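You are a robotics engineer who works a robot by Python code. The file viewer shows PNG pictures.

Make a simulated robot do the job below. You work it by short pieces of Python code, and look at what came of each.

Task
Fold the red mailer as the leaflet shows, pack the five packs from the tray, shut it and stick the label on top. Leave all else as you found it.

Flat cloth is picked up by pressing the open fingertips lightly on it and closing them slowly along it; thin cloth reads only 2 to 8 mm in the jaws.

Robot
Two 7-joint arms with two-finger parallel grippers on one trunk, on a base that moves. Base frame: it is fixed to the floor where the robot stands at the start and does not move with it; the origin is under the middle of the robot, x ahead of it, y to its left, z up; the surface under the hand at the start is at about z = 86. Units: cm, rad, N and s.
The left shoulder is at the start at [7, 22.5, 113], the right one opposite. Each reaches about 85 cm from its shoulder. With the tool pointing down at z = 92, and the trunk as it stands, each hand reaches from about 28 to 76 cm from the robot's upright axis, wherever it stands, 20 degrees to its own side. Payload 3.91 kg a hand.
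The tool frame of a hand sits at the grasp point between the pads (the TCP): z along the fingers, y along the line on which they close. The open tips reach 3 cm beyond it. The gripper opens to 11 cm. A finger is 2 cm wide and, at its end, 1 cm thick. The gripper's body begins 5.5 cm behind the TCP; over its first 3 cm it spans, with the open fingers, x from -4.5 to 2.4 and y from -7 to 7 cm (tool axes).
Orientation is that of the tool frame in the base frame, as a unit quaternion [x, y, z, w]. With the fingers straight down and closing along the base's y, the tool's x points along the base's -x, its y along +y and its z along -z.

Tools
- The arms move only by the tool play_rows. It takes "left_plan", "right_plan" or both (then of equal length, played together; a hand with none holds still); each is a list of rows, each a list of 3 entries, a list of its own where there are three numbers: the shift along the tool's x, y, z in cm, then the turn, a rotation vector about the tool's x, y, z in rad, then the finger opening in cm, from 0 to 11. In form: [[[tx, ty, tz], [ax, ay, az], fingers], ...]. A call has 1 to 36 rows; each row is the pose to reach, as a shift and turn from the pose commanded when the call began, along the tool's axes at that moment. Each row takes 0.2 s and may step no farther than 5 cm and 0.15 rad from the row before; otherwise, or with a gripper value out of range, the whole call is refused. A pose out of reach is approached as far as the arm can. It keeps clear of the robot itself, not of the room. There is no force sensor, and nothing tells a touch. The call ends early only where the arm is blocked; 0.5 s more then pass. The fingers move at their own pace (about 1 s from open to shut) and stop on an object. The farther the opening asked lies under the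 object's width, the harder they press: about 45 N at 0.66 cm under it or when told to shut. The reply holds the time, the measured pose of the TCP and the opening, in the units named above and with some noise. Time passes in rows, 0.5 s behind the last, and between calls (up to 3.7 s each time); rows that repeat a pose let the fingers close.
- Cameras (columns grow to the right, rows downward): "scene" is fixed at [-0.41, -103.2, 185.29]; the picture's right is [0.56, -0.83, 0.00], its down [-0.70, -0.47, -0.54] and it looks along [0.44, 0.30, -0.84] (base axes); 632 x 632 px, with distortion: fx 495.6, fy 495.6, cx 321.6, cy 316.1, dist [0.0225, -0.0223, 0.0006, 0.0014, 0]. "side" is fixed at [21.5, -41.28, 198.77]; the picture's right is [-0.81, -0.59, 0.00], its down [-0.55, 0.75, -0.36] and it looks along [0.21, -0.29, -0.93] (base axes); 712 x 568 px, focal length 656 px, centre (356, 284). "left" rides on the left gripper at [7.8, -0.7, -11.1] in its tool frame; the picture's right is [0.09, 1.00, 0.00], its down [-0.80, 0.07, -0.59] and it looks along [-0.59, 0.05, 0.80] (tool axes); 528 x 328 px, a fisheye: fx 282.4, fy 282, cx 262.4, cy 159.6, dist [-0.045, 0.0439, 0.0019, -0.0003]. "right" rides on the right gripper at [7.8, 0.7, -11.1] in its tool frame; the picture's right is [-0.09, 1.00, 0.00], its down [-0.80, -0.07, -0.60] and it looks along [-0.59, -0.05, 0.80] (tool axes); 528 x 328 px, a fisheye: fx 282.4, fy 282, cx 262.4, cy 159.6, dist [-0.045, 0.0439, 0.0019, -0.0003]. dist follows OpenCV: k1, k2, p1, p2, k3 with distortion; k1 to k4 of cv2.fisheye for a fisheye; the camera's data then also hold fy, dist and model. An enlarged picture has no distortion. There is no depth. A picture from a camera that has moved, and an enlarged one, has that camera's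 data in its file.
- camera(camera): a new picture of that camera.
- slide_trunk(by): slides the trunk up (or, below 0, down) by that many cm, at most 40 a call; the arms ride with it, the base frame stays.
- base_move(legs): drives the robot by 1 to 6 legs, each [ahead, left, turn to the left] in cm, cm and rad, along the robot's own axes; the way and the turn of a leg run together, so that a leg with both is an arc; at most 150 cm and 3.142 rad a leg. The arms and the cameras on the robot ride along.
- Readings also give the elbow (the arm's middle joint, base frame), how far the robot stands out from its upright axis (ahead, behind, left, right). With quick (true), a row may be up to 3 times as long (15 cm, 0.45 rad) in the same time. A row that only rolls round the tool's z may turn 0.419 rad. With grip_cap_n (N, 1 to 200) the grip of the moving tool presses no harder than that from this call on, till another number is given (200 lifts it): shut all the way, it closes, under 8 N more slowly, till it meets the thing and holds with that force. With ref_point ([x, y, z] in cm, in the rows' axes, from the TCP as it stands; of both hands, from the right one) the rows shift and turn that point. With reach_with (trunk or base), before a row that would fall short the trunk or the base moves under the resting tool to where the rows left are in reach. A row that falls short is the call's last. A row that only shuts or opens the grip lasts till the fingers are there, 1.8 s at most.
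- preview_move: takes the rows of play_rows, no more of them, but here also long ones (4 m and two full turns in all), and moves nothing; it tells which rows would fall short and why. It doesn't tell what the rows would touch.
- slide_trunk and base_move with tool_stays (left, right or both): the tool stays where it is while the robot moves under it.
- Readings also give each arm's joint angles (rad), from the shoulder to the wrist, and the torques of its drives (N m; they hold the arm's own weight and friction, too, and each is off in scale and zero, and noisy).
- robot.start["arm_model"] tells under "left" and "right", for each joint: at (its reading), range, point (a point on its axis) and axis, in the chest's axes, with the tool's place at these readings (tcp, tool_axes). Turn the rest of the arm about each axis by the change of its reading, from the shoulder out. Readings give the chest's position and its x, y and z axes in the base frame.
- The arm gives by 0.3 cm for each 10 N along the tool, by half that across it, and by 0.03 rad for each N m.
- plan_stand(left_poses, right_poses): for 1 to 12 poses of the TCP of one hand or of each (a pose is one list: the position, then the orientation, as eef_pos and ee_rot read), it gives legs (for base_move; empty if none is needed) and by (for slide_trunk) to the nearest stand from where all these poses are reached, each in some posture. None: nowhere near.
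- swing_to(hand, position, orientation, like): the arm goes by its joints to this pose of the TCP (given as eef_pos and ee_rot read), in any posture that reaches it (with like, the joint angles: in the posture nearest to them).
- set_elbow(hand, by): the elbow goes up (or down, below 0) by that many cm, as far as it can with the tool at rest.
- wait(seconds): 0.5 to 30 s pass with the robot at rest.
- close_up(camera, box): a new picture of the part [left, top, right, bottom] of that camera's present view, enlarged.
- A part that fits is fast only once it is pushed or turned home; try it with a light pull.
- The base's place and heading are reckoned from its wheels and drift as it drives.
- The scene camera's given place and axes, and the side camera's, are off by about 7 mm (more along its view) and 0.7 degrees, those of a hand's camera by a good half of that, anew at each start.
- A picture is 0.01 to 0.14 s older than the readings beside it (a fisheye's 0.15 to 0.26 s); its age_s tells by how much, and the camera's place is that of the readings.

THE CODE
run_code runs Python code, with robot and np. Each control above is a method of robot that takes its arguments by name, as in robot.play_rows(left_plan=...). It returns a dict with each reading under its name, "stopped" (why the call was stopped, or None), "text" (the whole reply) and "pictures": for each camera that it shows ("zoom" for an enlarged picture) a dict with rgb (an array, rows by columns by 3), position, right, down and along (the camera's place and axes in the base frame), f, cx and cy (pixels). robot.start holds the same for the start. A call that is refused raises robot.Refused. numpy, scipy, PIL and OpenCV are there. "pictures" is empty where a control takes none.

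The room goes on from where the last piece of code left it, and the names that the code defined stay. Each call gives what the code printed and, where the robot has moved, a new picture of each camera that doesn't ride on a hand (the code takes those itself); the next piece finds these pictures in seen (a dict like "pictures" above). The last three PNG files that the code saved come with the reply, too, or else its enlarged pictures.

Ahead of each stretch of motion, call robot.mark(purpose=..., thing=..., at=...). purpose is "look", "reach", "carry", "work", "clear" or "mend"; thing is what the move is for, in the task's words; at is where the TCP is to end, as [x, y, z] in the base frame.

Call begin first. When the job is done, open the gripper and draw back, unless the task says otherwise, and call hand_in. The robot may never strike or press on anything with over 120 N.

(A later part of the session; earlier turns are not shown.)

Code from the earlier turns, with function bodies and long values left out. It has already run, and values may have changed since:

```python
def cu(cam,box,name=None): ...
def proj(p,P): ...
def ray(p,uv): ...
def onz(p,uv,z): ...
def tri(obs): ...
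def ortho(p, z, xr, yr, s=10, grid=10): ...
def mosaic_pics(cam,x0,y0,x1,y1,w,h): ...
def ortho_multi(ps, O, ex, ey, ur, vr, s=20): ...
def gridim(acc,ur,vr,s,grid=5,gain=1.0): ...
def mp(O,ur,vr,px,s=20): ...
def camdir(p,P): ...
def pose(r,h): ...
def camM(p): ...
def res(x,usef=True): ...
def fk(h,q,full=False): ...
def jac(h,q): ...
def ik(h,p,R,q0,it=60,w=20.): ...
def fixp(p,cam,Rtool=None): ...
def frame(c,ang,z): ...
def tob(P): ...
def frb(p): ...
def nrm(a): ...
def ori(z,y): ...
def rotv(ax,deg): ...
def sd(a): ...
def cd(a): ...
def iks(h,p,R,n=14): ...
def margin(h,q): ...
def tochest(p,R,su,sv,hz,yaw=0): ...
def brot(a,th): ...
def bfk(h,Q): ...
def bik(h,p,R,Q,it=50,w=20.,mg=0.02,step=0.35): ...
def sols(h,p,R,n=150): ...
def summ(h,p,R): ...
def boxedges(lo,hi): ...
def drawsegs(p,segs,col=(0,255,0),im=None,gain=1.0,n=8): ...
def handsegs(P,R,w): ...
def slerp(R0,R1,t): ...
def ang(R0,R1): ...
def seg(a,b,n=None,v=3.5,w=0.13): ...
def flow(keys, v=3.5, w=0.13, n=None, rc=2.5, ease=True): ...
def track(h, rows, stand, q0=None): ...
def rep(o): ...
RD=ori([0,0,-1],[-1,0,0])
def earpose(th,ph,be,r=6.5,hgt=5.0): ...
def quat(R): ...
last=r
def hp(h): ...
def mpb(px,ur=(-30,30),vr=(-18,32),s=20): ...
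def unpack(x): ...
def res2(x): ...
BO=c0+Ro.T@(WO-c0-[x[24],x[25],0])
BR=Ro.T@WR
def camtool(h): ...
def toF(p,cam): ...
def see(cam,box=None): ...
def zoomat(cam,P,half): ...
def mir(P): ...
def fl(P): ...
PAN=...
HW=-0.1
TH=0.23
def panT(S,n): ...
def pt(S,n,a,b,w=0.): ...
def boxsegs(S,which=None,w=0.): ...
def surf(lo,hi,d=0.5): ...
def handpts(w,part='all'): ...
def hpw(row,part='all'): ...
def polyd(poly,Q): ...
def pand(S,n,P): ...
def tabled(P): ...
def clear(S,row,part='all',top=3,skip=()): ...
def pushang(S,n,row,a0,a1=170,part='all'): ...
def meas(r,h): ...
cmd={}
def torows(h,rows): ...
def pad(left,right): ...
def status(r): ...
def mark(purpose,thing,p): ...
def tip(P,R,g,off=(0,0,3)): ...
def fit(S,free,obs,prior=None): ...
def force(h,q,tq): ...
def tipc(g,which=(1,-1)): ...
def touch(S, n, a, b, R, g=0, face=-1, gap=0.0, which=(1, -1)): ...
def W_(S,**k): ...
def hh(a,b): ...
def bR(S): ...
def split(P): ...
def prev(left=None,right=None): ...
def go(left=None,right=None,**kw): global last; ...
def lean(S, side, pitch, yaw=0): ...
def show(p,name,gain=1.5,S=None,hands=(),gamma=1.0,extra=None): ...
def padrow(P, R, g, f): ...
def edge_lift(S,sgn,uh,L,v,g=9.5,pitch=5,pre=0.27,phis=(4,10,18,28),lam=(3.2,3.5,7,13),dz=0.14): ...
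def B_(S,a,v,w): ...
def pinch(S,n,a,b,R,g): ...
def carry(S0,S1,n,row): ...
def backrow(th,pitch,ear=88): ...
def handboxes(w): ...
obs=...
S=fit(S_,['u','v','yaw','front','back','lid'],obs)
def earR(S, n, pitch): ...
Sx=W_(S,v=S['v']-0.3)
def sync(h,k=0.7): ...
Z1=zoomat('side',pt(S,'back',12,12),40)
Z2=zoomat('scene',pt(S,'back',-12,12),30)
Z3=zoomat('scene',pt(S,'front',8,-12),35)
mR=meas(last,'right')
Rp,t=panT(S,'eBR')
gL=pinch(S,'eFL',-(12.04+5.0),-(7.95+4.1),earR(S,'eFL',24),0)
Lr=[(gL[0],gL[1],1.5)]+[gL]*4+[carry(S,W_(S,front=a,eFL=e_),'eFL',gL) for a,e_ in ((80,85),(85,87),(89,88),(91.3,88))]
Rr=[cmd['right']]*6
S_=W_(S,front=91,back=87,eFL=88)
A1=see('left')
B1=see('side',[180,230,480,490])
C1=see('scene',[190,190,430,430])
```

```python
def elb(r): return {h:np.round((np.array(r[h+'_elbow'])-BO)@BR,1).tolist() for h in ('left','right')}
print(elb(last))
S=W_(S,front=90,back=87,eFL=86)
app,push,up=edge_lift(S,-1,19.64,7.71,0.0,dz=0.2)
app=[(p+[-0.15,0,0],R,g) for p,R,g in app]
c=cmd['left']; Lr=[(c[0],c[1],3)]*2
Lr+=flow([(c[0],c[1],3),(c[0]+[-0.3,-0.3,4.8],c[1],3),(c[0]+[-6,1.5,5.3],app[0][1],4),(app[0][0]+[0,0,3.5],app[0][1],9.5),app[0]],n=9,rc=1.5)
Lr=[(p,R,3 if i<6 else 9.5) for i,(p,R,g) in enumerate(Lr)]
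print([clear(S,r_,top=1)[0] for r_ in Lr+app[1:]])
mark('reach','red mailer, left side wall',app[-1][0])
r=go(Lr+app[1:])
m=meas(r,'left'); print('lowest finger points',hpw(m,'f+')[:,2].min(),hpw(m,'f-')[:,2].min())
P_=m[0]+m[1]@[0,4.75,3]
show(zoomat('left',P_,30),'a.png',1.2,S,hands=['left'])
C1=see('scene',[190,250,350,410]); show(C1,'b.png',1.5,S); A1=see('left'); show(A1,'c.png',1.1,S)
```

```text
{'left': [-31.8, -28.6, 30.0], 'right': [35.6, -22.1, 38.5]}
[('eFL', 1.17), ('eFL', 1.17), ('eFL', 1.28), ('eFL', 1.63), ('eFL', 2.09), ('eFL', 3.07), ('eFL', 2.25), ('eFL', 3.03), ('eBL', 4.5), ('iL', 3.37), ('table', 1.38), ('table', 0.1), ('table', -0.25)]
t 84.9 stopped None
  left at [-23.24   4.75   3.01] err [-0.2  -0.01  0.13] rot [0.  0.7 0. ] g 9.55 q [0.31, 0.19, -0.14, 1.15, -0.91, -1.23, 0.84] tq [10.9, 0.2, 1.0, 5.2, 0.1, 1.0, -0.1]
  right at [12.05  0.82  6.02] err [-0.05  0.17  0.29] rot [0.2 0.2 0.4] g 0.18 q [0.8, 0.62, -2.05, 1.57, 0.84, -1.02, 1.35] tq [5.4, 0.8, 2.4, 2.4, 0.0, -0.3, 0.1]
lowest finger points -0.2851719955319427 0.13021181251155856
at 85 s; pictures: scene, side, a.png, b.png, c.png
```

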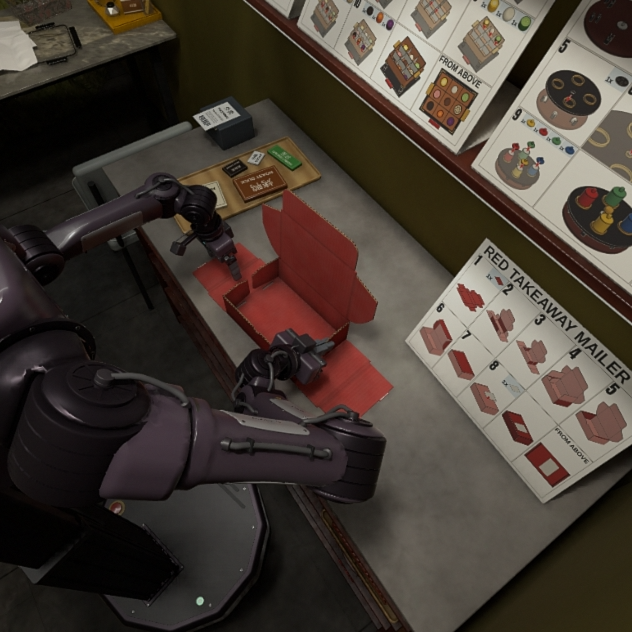

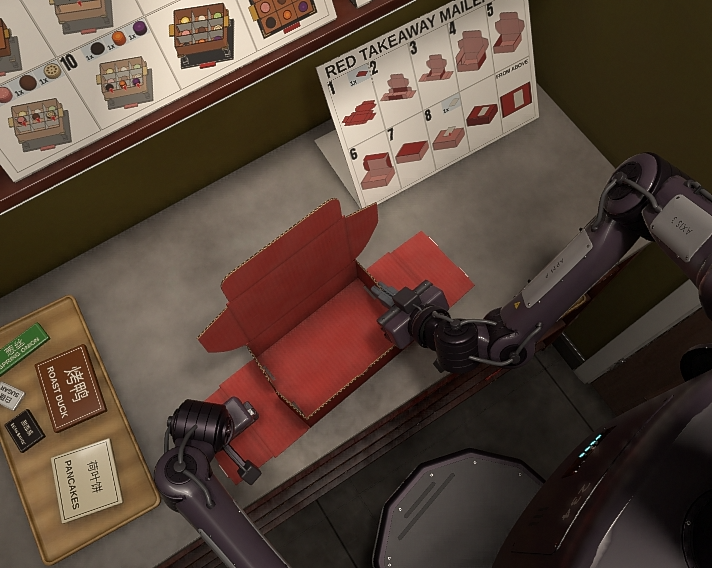

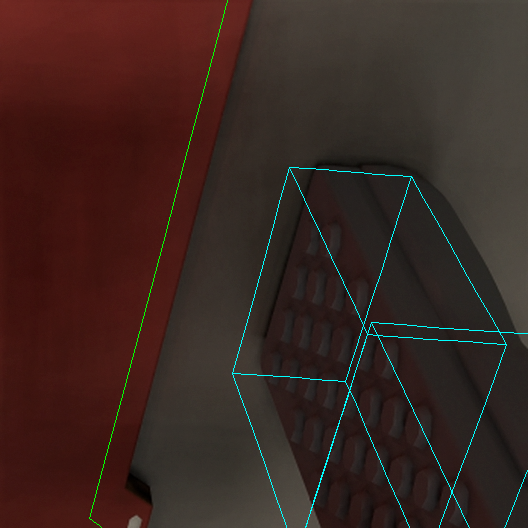

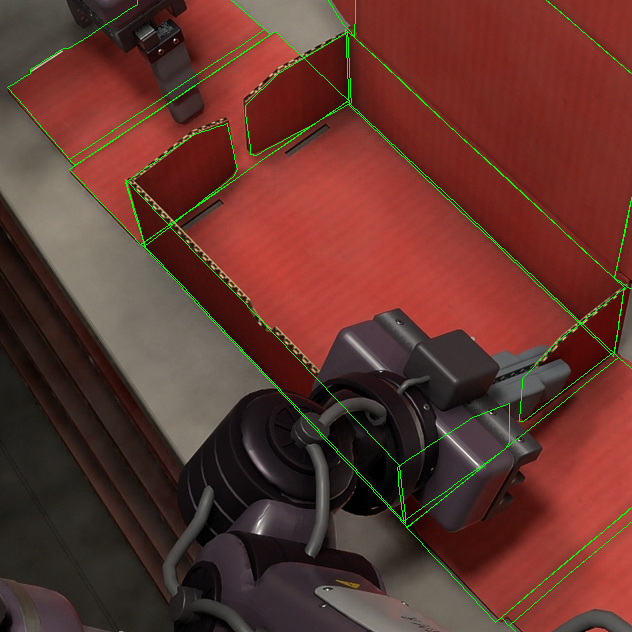

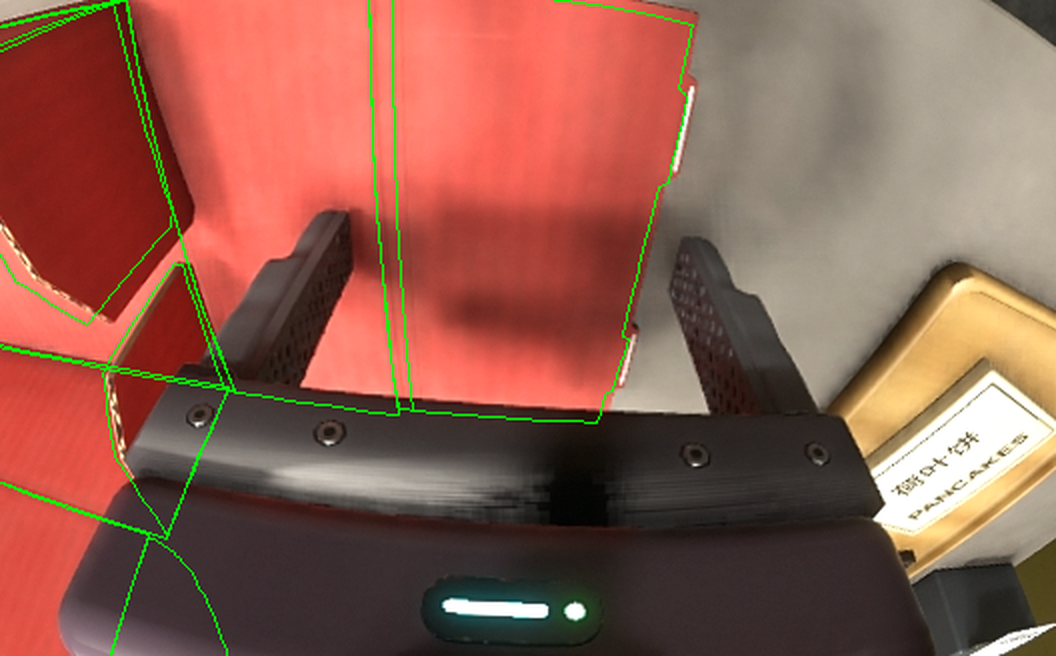

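```python
def side_lift(S,sgn,pre,dz,v_=0.0,g=9.5):
    f=-sgn; R0=lean(S,-sgn*3,5); L=7.71
    push=[padrow(B_(S,sgn*(19.64+L-0.05),v_,-TH-dz),R0,g,f),padrow(B_(S,sgn*(19.64+L-pre+0.15),v_,-TH-dz+0.03),R0,g,f),padrow(B_(S,sgn*(19.64+L-pre),v_,-TH-dz+0.13),R0,g,f)]
    up=[padrow(B_(S,sgn*(19.64+(L-pre-e_)*cd(p_)),v_,-TH+7.3*sd(p_)),lean(S,-sgn*l_,pi_),g,f) for p_,e_,l_,pi_ in [(3.5,0.08,0,5),(8,0.15,-3,5),(14,0.2,0,6),(21,0.25,6,7),(29,0.25,13,8)]]
    return push,up
push,up=side_lift(S,-1,0.72,0.17)
mark('work','red mailer, left side wall',up[-1][0])
r=go(push+up)
S_=W_(S,sL=14,iL=14)
C1=see('scene',[170,220,320,370]); show(C1,'b.png',1.5,S_); A1=see('left'); show(A1,'c.png',1.1,S_)
```

```text
t 86.8 stopped None
  left at [-21.78   4.3    7.06] err [-0.51  0.04 -0.34] rot [-0.2  0.8  0.1] g 9.61 q [0.28, 0.04, 0.18, 1.25, -1.2, -1.31, 0.87] tq [12.4, -3.6, -2.5, 6.8, -0.7, 2.0, 0.0]
  right at [12.33  0.85  5.87] err [0.23 0.2  0.14] rot [ 0.3  0.  -0.8] g 0.18 q [0.8, 0.62, -2.05, 1.57, 0.85, -1.04, 1.34] tq [6.2, -1.5, 2.0, 4.1, -0.6, 0.9, -0.2]
at 87 s; pictures: scene, side, b.png, c.png
```

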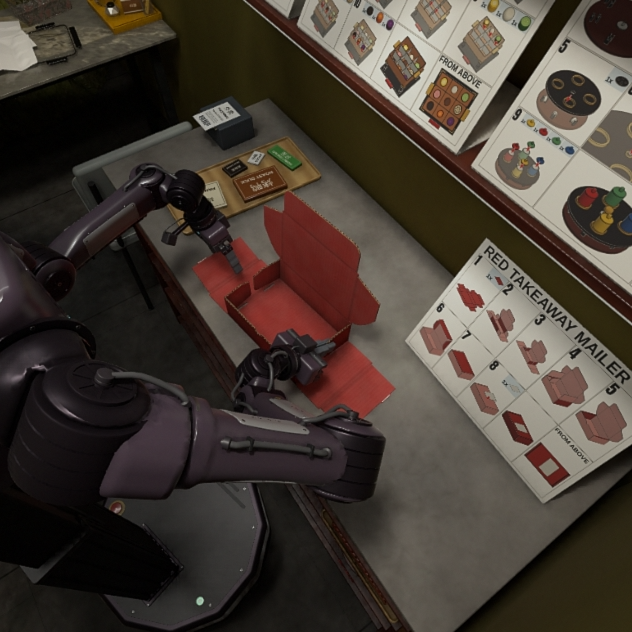

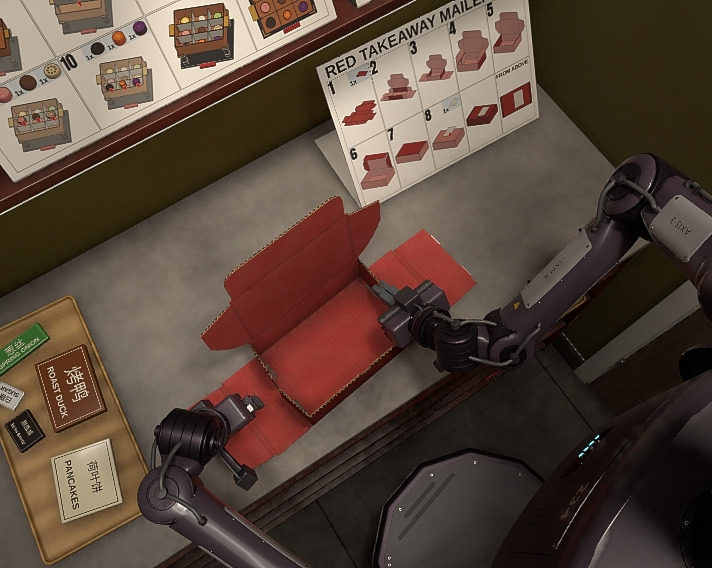

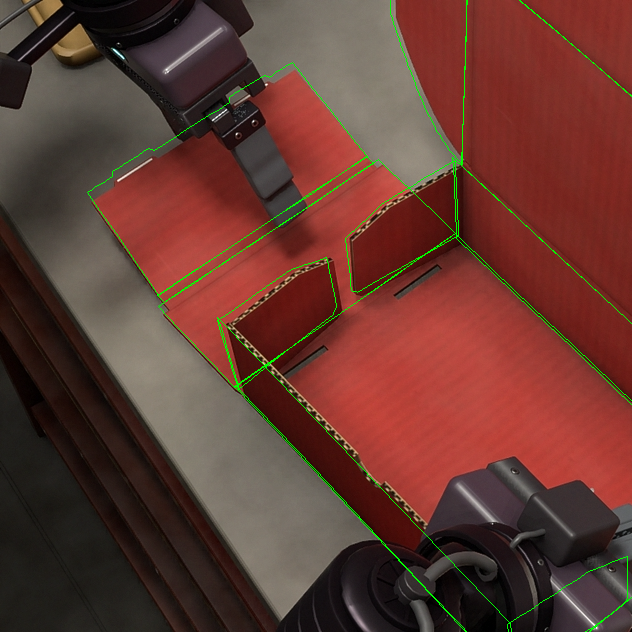

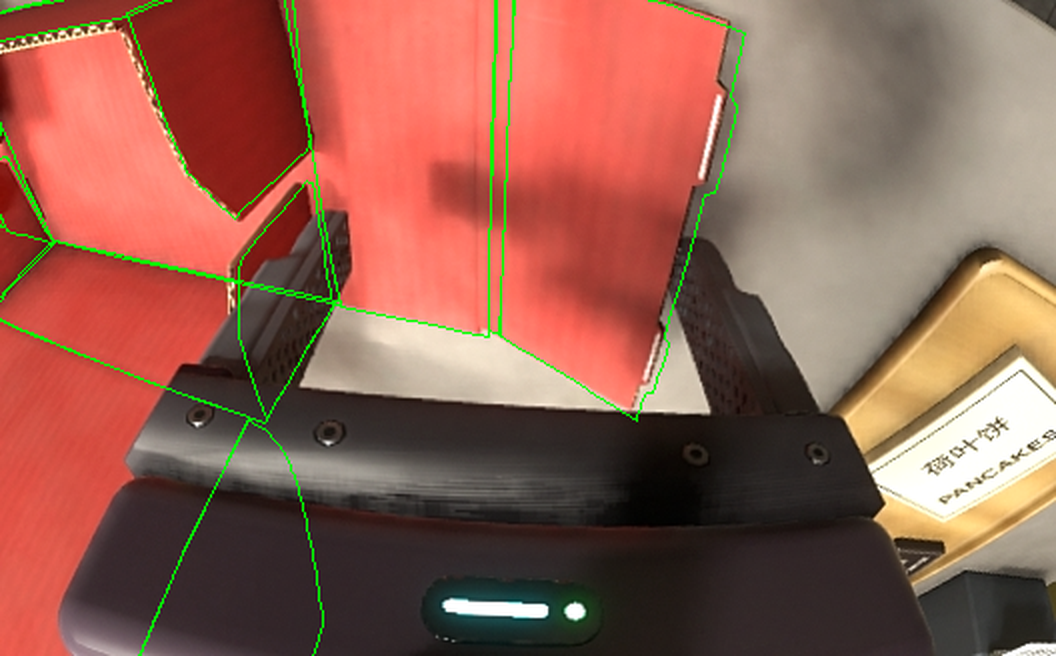

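```python
def sidest(S,sgn,t1,t23): n='R' if sgn>0 else 'L'; return W_(S,**{'w'+n:t1,'s'+n:t23/2,'i'+n:t23/2})
def side_up(S,sgn,v_=0.0):
    n='R' if sgn>0 else 'L'; f=-sgn; rows=[]; sts=[]
    for p_,rr,l_ in [(38,6.85,20),(47,6.8,27)]:
        rows.append(padrow(B_(S,sgn*(19.64+rr*cd(p_)),v_,-TH+7.2*sd(p_)),lean(S,-sgn*l_,9),9.5,f)); sts.append(sidest(S,sgn,0,p_+2))
    for t1,t23,r_,l_,g in [(0,55,5.9,31,9.5),(3,61,5.0,32,9),(13,61,4.7,32,8),(26,59,4.7,32,7),(39,58,4.7,31,6),(51,59,4.7,30,5),(62,62,4.7,28,4),(72,67,4.7,25,3.2),(80,74,4.7,21,2.6),(86,80,4.7,17,1.5),(88.5,84,4.7,13,0)]:
        S1=sidest(S,sgn,t1,t23); rows.append(touch(S1,'i'+n,sgn*(20.25+r_-0.45),v_,lean(S,-sgn*l_,10),g,which=(f,))); sts.append(S1)
    return rows,sts
rows,sts=side_up(S,-1)
for row,S1 in zip(rows,sts): print(np.round(row[0],1),clear(S1,row,'f+',2),clear(S1,row,'f-',2),clear(S1,row,'body',2),hh(row,meas(last,'right')))
prev(rows)
```

```text
[-21.3   4.1   8.7] [('iL', 0.0), ('table', 4.09)] [('eFL', 3.12), ('eBL', 3.39)] [('iL', 7.29), ('fL', 7.57)] 21.7
[-21.1   4.   10. ] [('iL', 0.0), ('table', 4.82)] [('eFL', 4.18), ('eBL', 4.79)] [('iL', 7.27), ('fL', 8.01)] 21.3
[-20.7   3.8   9.4] [('iL', 0.0), ('table', 4.04)] [('eFL', 3.79), ('eBL', 4.58)] [('iL', 6.09), ('fL', 8.13)] 20.9
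[-19.9   3.7   9.5] [('iL', 0.0), ('table', 4.19)] [('eFL', 3.55), ('eBL', 4.3)] [('iL', 5.32), ('fL', 7.72)] 20.3
[-19.2   3.7  10.7] [('iL', 0.0), ('sL', 4.08)] [('eFL', 4.25), ('eBL', 4.97)] [('iL', 5.2), ('fL', 7.49)] 20.0
[-18.1   3.6  12.4] [('iL', 0.0), ('sL', 3.95)] [('eFL', 5.29), ('iL', 5.36)] [('iL', 5.47), ('fL', 7.22)] 19.4
[-16.6   3.5  13.6] [('iL', 0.0), ('sL', 3.83)] [('iL', 4.02), ('eFL', 6.07)] [('iL', 5.82), ('fL', 6.96)] 18.3
[-14.7   3.3  14.4] [('iL', 0.0), ('sL', 3.72)] [('iL', 2.78), ('eFL', 6.56)] [('iL', 6.31), ('fL', 6.69)] 17.0
[-12.7   3.1  14.5] [('iL', 0.0), ('sL', 3.64)] [('iL', 1.58), ('eFL', 6.77)] [('fL', 6.5), ('iL', 6.84)] 15.5
[-10.6   2.8  14.1] [('iL', 0.0), ('sL', 3.59)] [('iL', 0.69), ('eFL', 6.96)] [('fL', 6.47), ('lid', 6.89)] 13.7
[-8.9  2.6 13.2] [('iL', 0.0), ('sL', 3.58)] [('iL', 0.11), ('eFL', 7.14)] [('fL', 6.42), ('lid', 6.55)] 12.3
[-7.9  2.5 12.2] [('iL', 0.0), ('sL', 3.6)] [('iL', 0.12), ('sL', 6.1)] [('fL', 6.35), ('lid', 6.35)] 12.0
[-8.   2.6 11.6] [('iL', 0.0), ('sL', 3.62)] [('iL', 0.08), ('sL', 4.61)] [('lid', 6.3), ('fL', 6.3)] 11.3
13 rows: every row is in reach
at 87 s; pictures: scene, side
```

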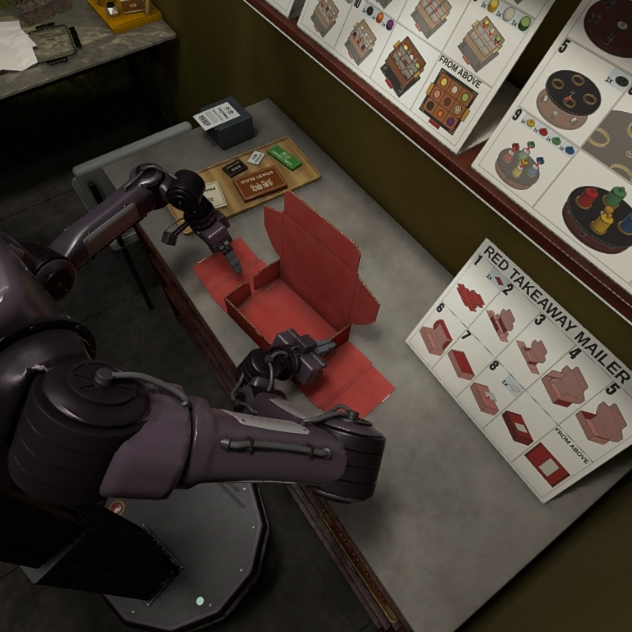

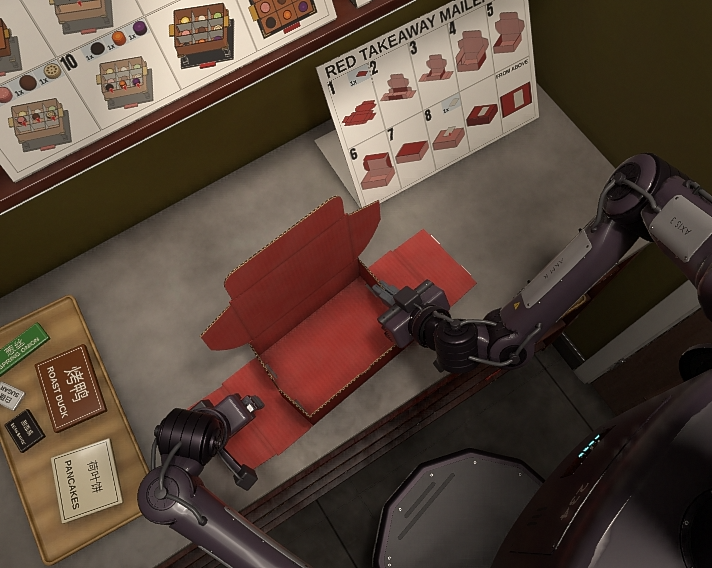

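```python
def side_up(S,sgn,v_=0.0):
    n='R' if sgn>0 else 'L'; f=-sgn; rows=[]; sts=[]
    for p_,rr,l_ in [(38,6.85,20),(47,6.8,27)]:
        rows.append(padrow(B_(S,sgn*(19.64+rr*cd(p_)),v_,-TH+7.2*sd(p_)),lean(S,-sgn*l_,9),9.5,f)); sts.append(sidest(S,sgn,0,p_+2))
    for t1,t23,r_,l_,g in [(0,55,5.9,31,9.5),(3,61,5.0,32,9),(13,61,4.7,32,8),(26,59,4.7,32,7),(39,58,4.7,31,6),(51,59,4.7,30,5),(62,62,4.7,28,4.5),(72,67,4.7,26,4),(81,73,4.7,23,3.6),(87,78,4.7,20,3.6)]:
        S1=sidest(S,sgn,t1,t23); rows.append(touch(S1,'i'+n,sgn*(20.25+r_-0.45),v_,lean(S,-sgn*l_,10),g,which=(f,))); sts.append(S1)
    return rows,sts
rows,sts=side_up(S,-1)
mark('work','red mailer, left side wall',rows[-1][0])
r=go(rows); S_=sts[-1]
C1=see('scene',[190,220,350,380]); show(C1,'b.png',1.5,S_); A1=see('left'); show(A1,'c.png',1.1,S_); B1=see('side',[200,290,400,450]); show(B1,'a.png',1.4,S_)
```

```text
t 91.8 stopped None
  left at [-7.14  2.33 12.43] err [-0.11 -0.03 -0.25] rot [ 0.1 -0.1 -0.1] g 3.58 q [0.63, 0.41, -0.83, 1.43, -1.23, -0.61, 1.84] tq [14.9, 0.1, 6.3, 6.4, 0.6, 0.3, -0.0]
  right at [12.3   1.04  6.  ] err [0.2  0.39 0.27] rot [ 0.5 -0.  -0.1] g 0.18 q [0.8, 0.62, -2.06, 1.56, 0.86, -1.03, 1.34] tq [5.3, -0.1, 1.9, 3.2, -0.5, 0.3, 0.0]
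at 92 s; pictures: scene, side, b.png, c.png, a.png
```

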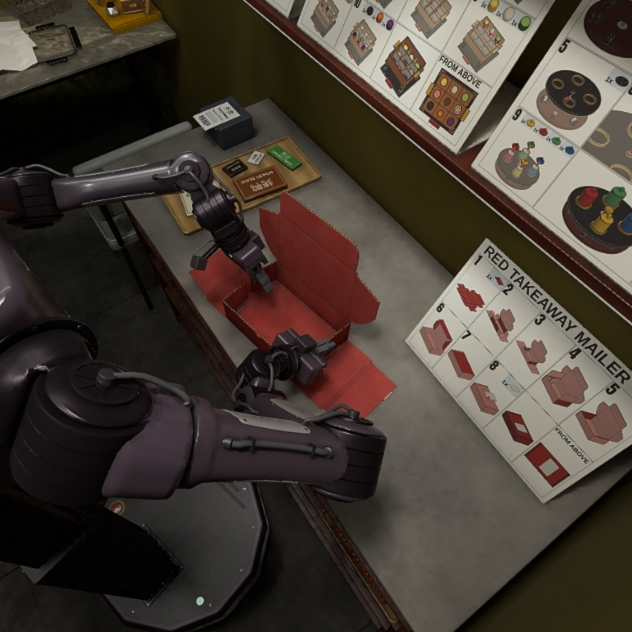

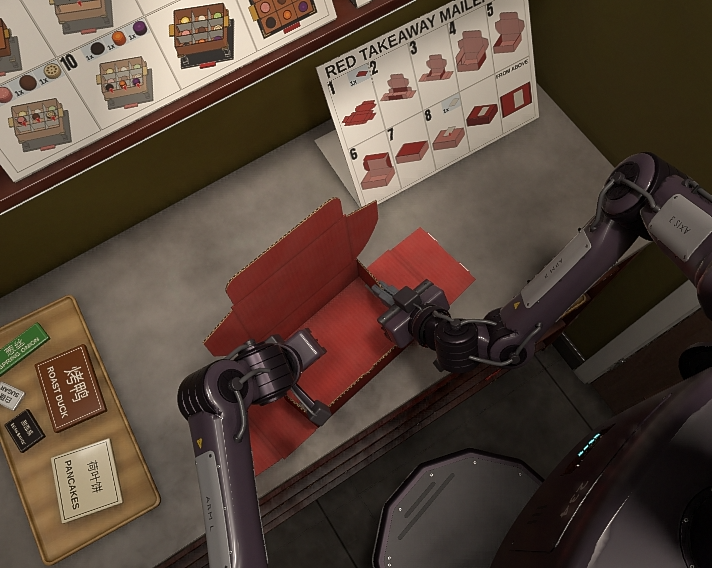

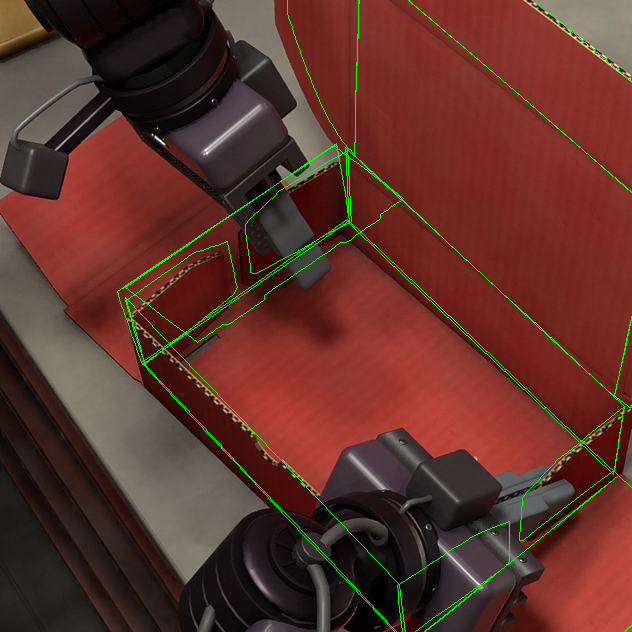

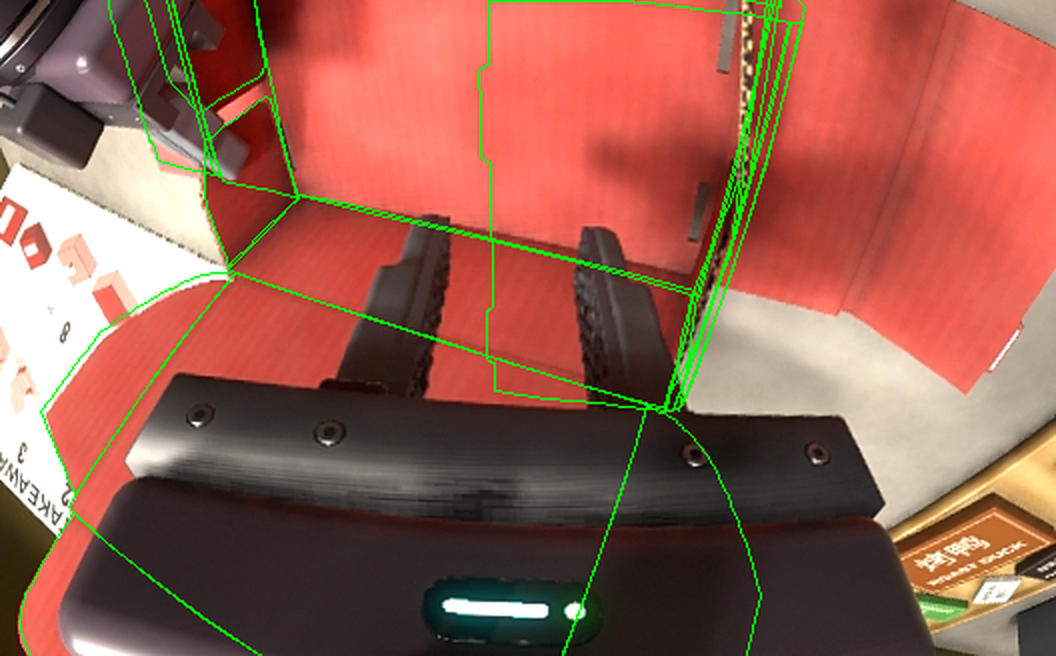

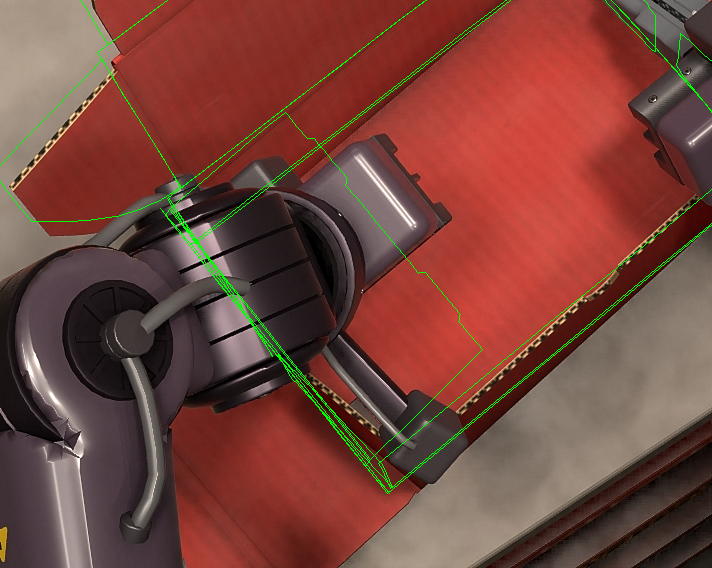

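```python
C1=see('scene',[180,240,290,350]); show(C1,'a.png',1.7); B1=see('side',[235,375,360,475]); show(B1,'b.png',1.5); A1=see('left'); 
C2=see('scene',[240,180,410,430]); show(C2,'c.png',1.6)
```

```text
at 92 s; pictures: a.png, b.png, c.png
```

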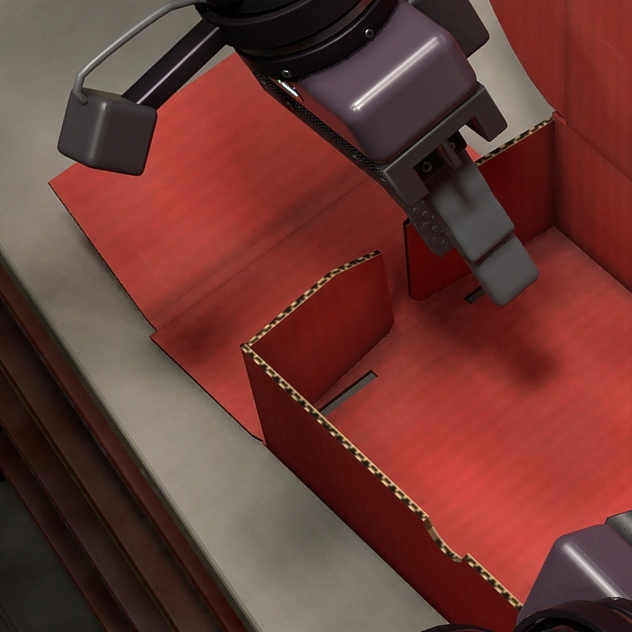

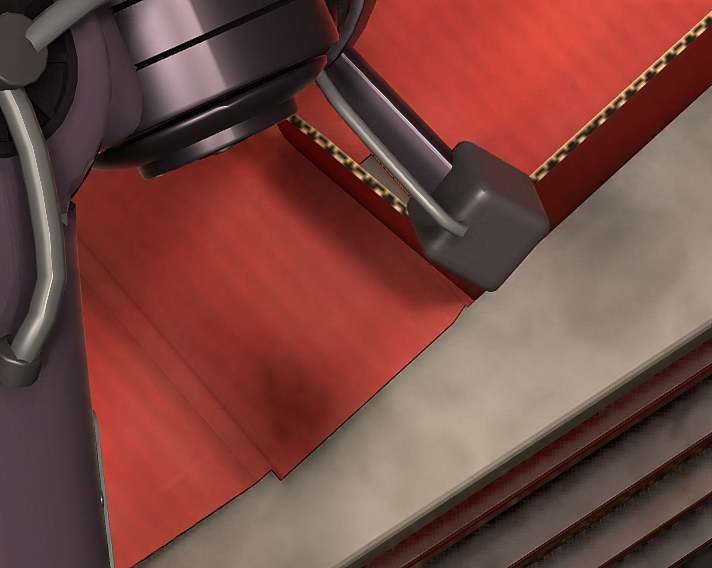

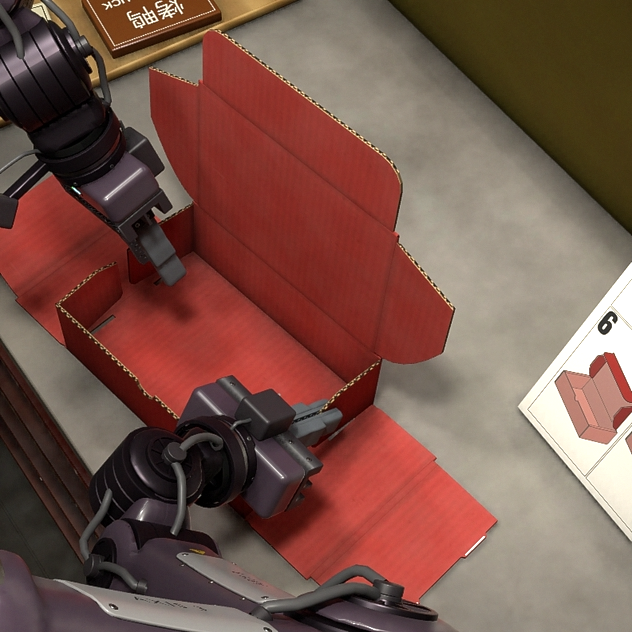

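```python
_panT=panT
def panT(S,n):
    par,hp_,ax,_=PAN[n]
    if par is None: return rotv([0,0,1],S.get('yaw',0))@rotv([0,1,0],S.get('roll',0))@rotv([1,0,0],S.get('tilt',0)),np.array([S.get('u',0),S.get('v',0),S.get('w',0)],float)
    a=S.get(n,0)
    if n[0] in 'si' and ('t23'+n[1]) in S: a=S['t23'+n[1]]/2
    R,t=panT(S,par); M=rotv([ax[0],ax[1],0],a); c=np.array([hp_[0],hp_[1],HW]); return R@M,t+R@(c-M@c)
def sidest(S,sgn,t1,t23): n='R' if sgn>0 else 'L'; return W_(S,**{'w'+n:t1,'t23'+n:t23})
obs=[(C1,'iL',(-27.35,-7.3),(50,183)),(C1,'wL',(-19.64,-8),(150,338)),(C1,'front',(-12.03,-15.15,-0.1),(245,347)),(C1,'eFL',(-19.44,-13.37,-0.1),(379,252)),(C1,'eBL',(-19.44,13.37,-0.1),(406,221)),(C1,'back',(-12.03,15.2,-0.1),(555,114)),(C1,'base',(-12,7.85),(555,228)),(C1,'base',(-11.87,-2.52),(372,371)),
(B1,'wL',(-19.64,-8),(280,479)),(B1,'base',(-12.3,-7.95),(472,302)),(B1,'eFL',(-19.44,-13.37,-0.1),(290,118)),
(A1,'iL',(-27.35,7.3),(966/2,394/2)),(A1,'wL',(-19.64,8),(840/2,316/2)),(A1,'base',(-11.65,4.17),(700/2,211/2)),
(C2,'iR',(27.35,7.3),(497,523)),(C2,'wR',(19.64,8),(436,457)),(C2,'wR',(19.64,-8),(306,577)),(C2,'lid',(11.23,30.62,-0.1),(397,235)),(C2,'lid',(-11.23,30.62,-0.1),(200,81)),(C2,'back',(12.03,15.2,-0.1),(381,359))]
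S=fit(W_(S,wL=15,t23L=35),['u','v','yaw','front','back','lid','eFL','eBL','wL','t23L'],obs); print(S)
print(fit(S,['u','v','w','roll','tilt','yaw','front','back','lid','eFL','eBL','wL','t23L'],obs))
show(C1,'a.png',1.7,S); show(zoomat('left',pt(S,'eBR',19,12),45),'b.png',1.3,S)
```

```text
res [0.13 0.04 0.28 0.21 0.07 0.08 0.1  0.09 0.1  0.16 0.65 0.03 0.19 0.15
 0.19 0.09 0.22 0.16 0.08 0.09]
{'front': 90.98, 'u': 0.87, 'v': 1.63, 'yaw': -4.5, 'eFL': 83.49, 'eFR': 86.42, 'eBL': 83.94, 'eBR': 90, 'back': 84.73, 'lid': -0.19, 'wL': -0.8, 't23L': 32.93}
res [0.11 0.03 0.29 0.23 0.07 0.02 0.02 0.07 0.06 0.19 0.65 0.01 0.2  0.1
 0.21 0.09 0.18 0.09 0.07 0.08]
{'front': 90.62, 'u': 0.85, 'v': 1.67, 'yaw': -4.53, 'eFL': 83.66, 'eFR': 86.42, 'eBL': 83.45, 'eBR': 90, 'back': 84.68, 'lid': -0.07, 'wL': 0.52, 't23L': 31.62, 'w': -0.12, 'roll': -0.28, 'tilt': -0.21}
at 92 s; pictures: a.png, b.png
```

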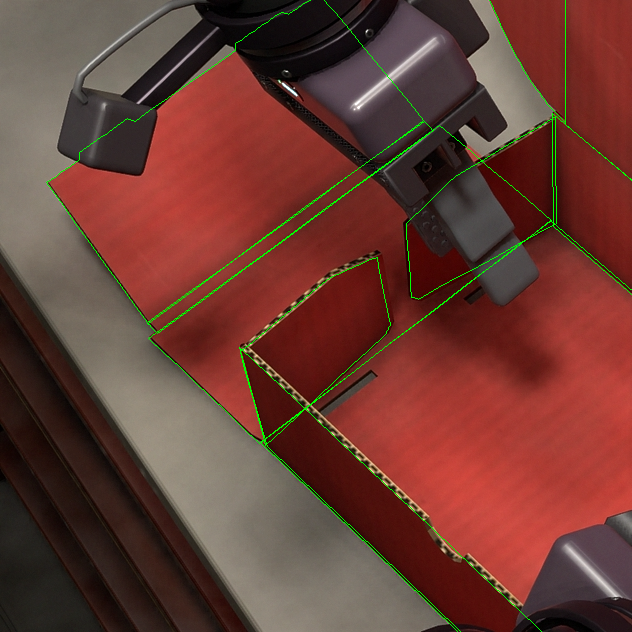

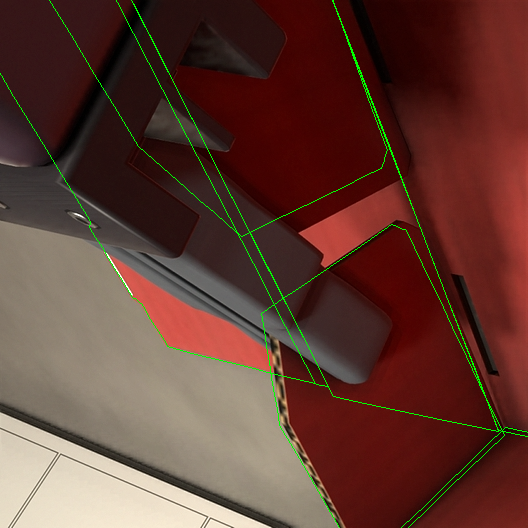

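```python
S['wL']=0; S['front']=90.5
def lean2(S,side,beta): return bR(S)@rotv([0,1,0],-side)@rotv([1,0,0],beta)@RD
def pe(S,sgn,a,v,w,lam,beta,g,f=None):
    # the outer finger's pad edge (mid-width) at distance a from the box's middle, height w
    R=lean2(S,-sgn*lam,beta); f=-sgn if f is None else f
    return (B_(S,sgn*a,v,w)-R@np.array([0,f*g/2,3.]),R,g)
def wallpt(t1,r): return 12.3+r*cd(t1)+0.13*sd(t1), -0.1+r*sd(t1)-0.13*cd(t1)
def spatula(S,sgn,v_=3.5):
    g=10.5; be=8
    rows=[pe(S,sgn,a,v_,w,62,be,g) for a,w in [(28.8,2.3),(25.2,1.05),(22.2,0.9),(21.1,1.15),(20.2,1.65),(19.3,2.2)]]
    T1=[0,0,0,2,9,17]
    for t1,r_,l_ in [(26,6.9,62),(35,6.6,62),(45,6.4,63),(55,6.3,64),(65,6.2,65),(75,6.2,66),(84,6.2,67),(90.5,6.2,68)]:
        a,w=wallpt(t1,r_); rows.append(pe(S,sgn,a+0.1,v_,w,l_,be,g)); T1.append(t1)
    return rows,T1
rows,T1=spatula(S,-1)
for row,t1 in zip(rows,T1):
    S1=sidest(S,-1,t1,35); print(t1,np.round(row[0],1),clear(S1,row,'f+',3),clear(S1,row,'f-',1),clear(S1,row,'body',2))
c=cmd['left']
L1=flow([c,(c[0]+[-6,1,2.5],slerp(c[1],rows[0][1],0.3),7),(rows[0][0]+[1,0,6],slerp(c[1],rows[0][1],0.85),10.5),rows[0]],rc=2.5)
print([clear(S,r_,top=1)[0] for r_ in L1],np.round([hpw(r_)[hpw(r_)[:,0]<-32.5][:,2].min() for r_ in L1[-3:]+rows[:4]],1))
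prev(L1+rows[1:])
```

```text
0 [-27.8   7.    8.3] [('table', 1.58), ('iL', 3.08), ('sL', 8.72)] [('iL', 7.54)] [('table', 4.91), ('iL', 9.64)]
0 [-24.2   6.7   7.1] [('table', 0.33), ('iL', 1.92), ('sL', 4.92)] [('fL', 5.63)] [('table', 3.66), ('iL', 5.88)]
0 [-21.2   6.5   6.9] [('table', 0.18), ('iL', 0.32), ('sL', 2.0)] [('fL', 4.5)] [('iL', 3.16), ('table', 3.51)]
2 [-20.1   6.4   7.2] [('iL', 0.0), ('table', 0.43), ('sL', 1.0)] [('fL', 4.39)] [('iL', 2.22), ('table', 3.76)]
9 [-19.2   6.3   7.7] [('iL', 0.0), ('sL', 0.11), ('wL', 0.7)] [('fL', 4.37)] [('iL', 1.49), ('table', 4.26)]
17 [-18.3   6.2   8.2] [('wL', 0.0), ('sL', 0.0), ('iL', 0.0)] [('fL', 4.43)] [('iL', 1.01), ('table', 4.81)]
26 [-17.6   6.2   8.8] [('wL', 0.03), ('sL', 0.04), ('iL', 0.22)] [('fL', 4.49)] [('iL', 1.13), ('table', 5.42)]
35 [-16.9   6.1   9.6] [('wL', 0.04), ('sL', 0.15), ('iL', 0.42)] [('fL', 4.56)] [('iL', 1.54), ('fL', 5.43)]
45 [-16.1   6.1  10.4] [('wL', 0.03), ('sL', 0.35), ('iL', 0.74)] [('iL', 3.76)] [('iL', 2.45), ('fL', 4.98)]
55 [-15.3   6.   11. ] [('wL', 0.01), ('sL', 0.57), ('iL', 1.05)] [('iL', 2.75)] [('iL', 3.68), ('fL', 4.4)]
65 [-14.5   5.9  11.5] [('wL', 0.0), ('sL', 0.8), ('iL', 1.36)] [('iL', 1.99)] [('fL', 3.8), ('iL', 5.1)]
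75 [-13.6   5.9  11.9] [('wL', 0.0), ('sL', 0.96), ('eBL', 1.19)] [('iL', 1.59)] [('fL', 3.25), ('iL', 6.71)]
84 [-12.7   5.8  12. ] [('wL', 0.0), ('eBL', 0.24), ('sL', 1.07)] [('iL', 1.48)] [('fL', 2.85), ('lid', 7.33)]
90.5 [-12.1   5.7  12.1] [('eBL', 0.0), ('wL', 0.0), ('sL', 1.14)] [('iL', 2.0)] [('fL', 2.67), ('lid', 7.01)]
[('eBL', 3.12), ('eBL', 4.12), ('fL', 5.26), ('fL', 6.15), ('iL', 4.96), ('iL', 3.79), ('iL', 3.26), ('iL', 2.23), ('table', 1.58)] [9.1 6.  3.2 3.2 3.7 5.1 9.2]
22 rows: every row is in reach
at 92 s; pictures: scene, side
```

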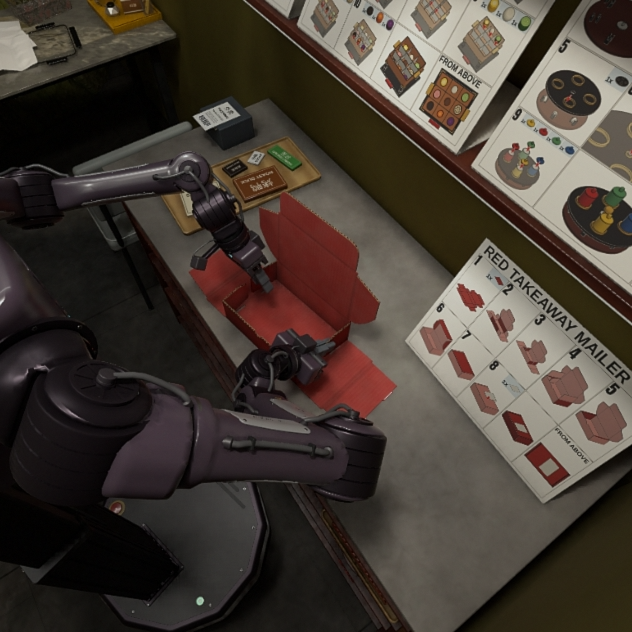

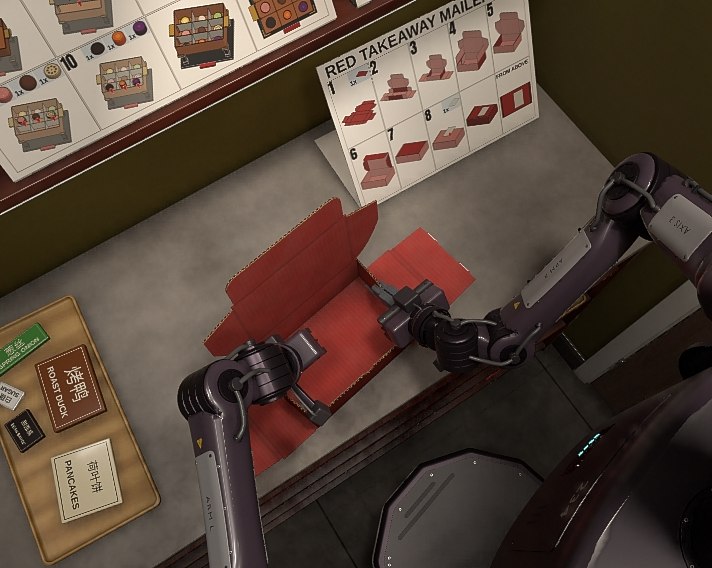

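```python
L1=[(p,R,10.5) for p,R,g in L1]
mark('mend','red mailer, left side wall',rows[9][0])
r=go(L1+rows[1:10]); S_=sidest(S,-1,55,35)
C1=see('scene',[170,220,310,360]); show(C1,'a.png',1.6,S_); A1=see('left'); show(A1,'c.png',1.1,S_); B1=see('side',[200,320,400,480]); show(B1,'b.png',1.4,S_)
```

```text
t 95.9 stopped None
  left at [-15.78   6.04  10.75] err [-0.45  0.05 -0.25] rot [ 0.2  0.4 -0.2] g 10.55 q [0.71, 0.51, -0.87, 0.78, -1.17, 0.51, 1.43] tq [17.4, 1.3, 5.1, 5.0, -0.4, 1.4, -0.0]
  right at [12.26  1.03  6.14] err [0.16 0.38 0.41] rot [-0.3  0.2 -0.6] g 0.18 q [0.8, 0.62, -2.04, 1.58, 0.84, -1.03, 1.35] tq [5.5, 0.1, 1.3, 2.7, -0.5, 0.3, -0.1]
at 96 s; pictures: scene, side, a.png, c.png, b.png
```

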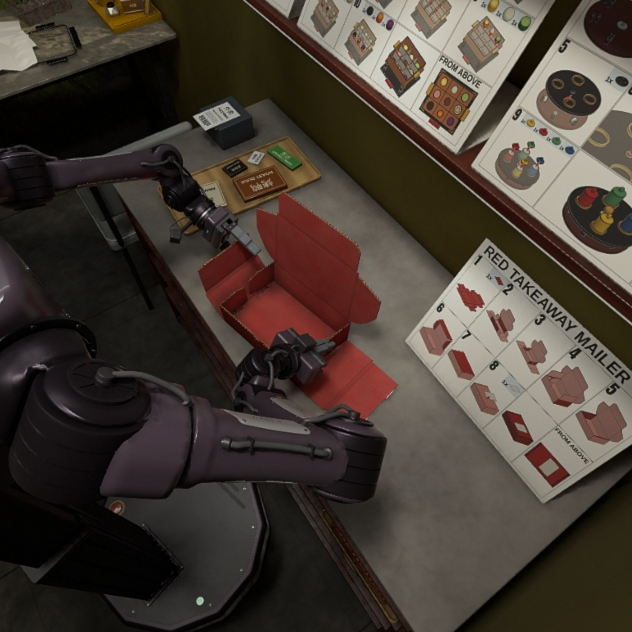

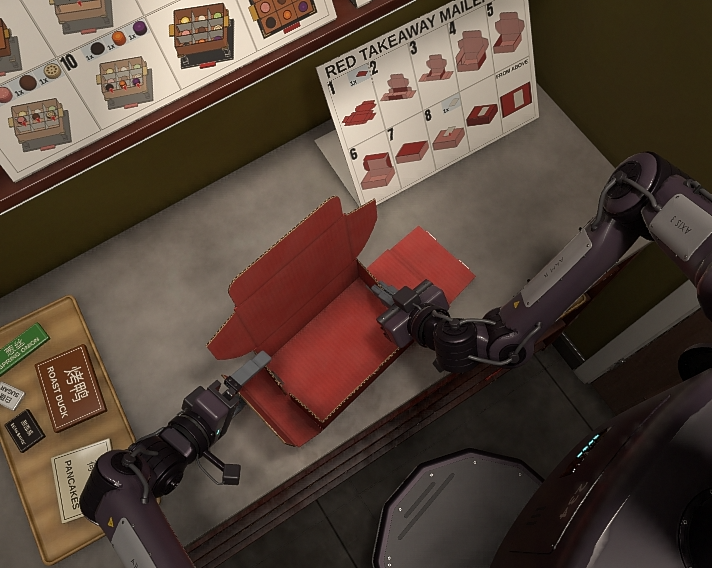

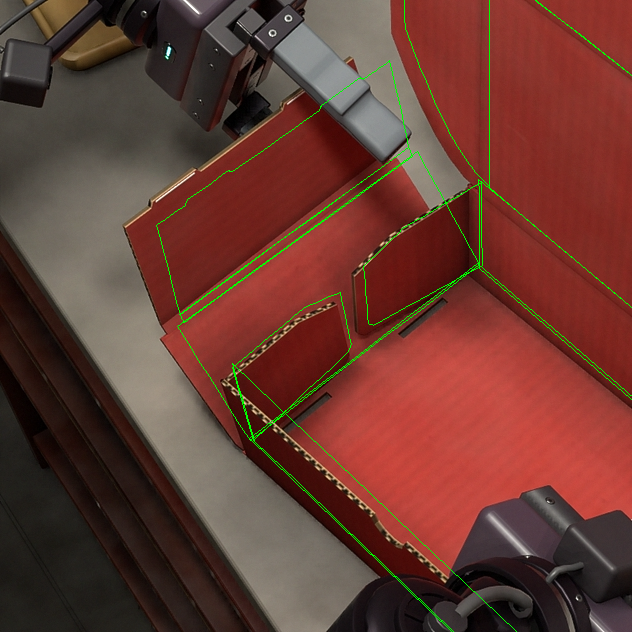

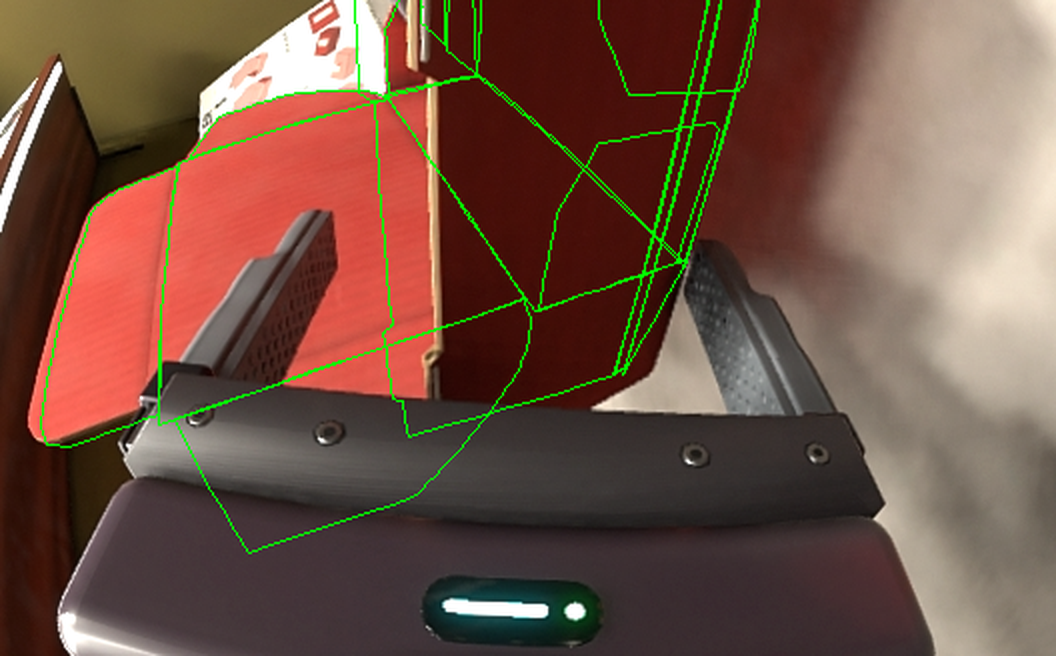

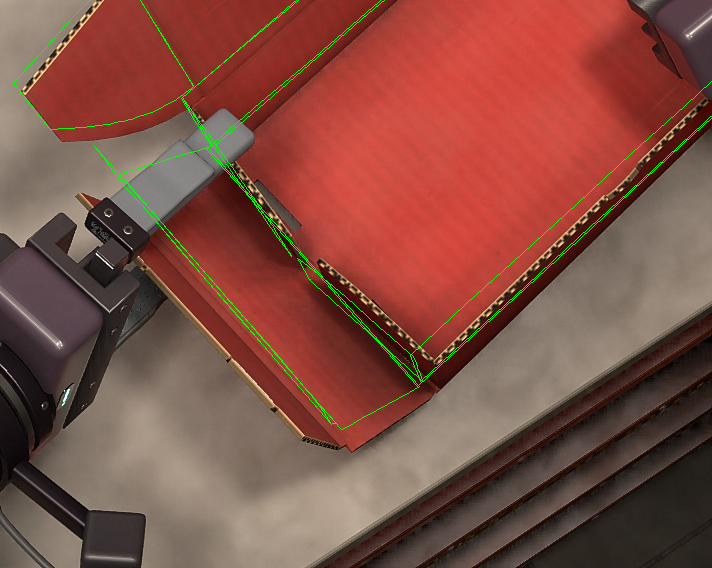

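```python
C2=see('scene',[240,180,410,430]); show(C2,'c.png',1.6,S_)
obs=[(C1,'iL',(-27.35,-7.3,-0.1),(125,226)),(C1,'wL',(-19.64,-8),(161,341)),(C1,'front',(-12.03,-15.15,-0.1),(224,382)),(C1,'eFL',(-19.44,-13.37,-0.1),(334,304)),(C1,'eBL',(-19.44,13.37,-0.1),(354,272)),(C1,'back',(-12.03,15.2,-0.1),(472,184)),(C1,'base',(-12,7.85),(474,267)),(C1,'base',(-11.65,4.17),(424,317)),
(B1,'wL',(-19.64,-8),(352,451)),(B1,'front',(-12.03,-15.15,-0.1),(436,361)),(B1,'eFL',(-19.44,-13.37,-0.1),(320,261)),(B1,'iL',(-27.35,-7.3,-0.1),(303,438)),(B1,'iL',(-27.35,7.3,-0.1),(78,196)),(B1,'front',(0,-14.12,-0.1),(624,185)),(B1,'fL',(-17.54,27.7,-0.1),(24,93))]
S=fit(S_,['u','v','yaw','roll','w','front','back','eFL','eBL','wL','t23L'],obs); print(S)
show(C1,'a.png',1.6,S)
show(zoomat('side',pt(S,'eFR',18,-12),28),'b.png',1.6,S)
```

```text
res [0.04 0.1  0.05 0.03 0.03 0.09 0.38 0.06 0.05 0.04 0.03 0.07 0.09 0.13
 0.03]
{'front': 88.43, 'u': 1.16, 'v': 1.35, 'yaw': -2.32, 'eFL': 86.34, 'eFR': 86.42, 'eBL': 83.21, 'eBR': 90, 'back': 84.44, 'lid': -0.19, 'wL': 45.45, 't23L': 36.65, 'roll': 0.45, 'w': 0.18}
at 96 s; pictures: c.png, a.png, b.png
```

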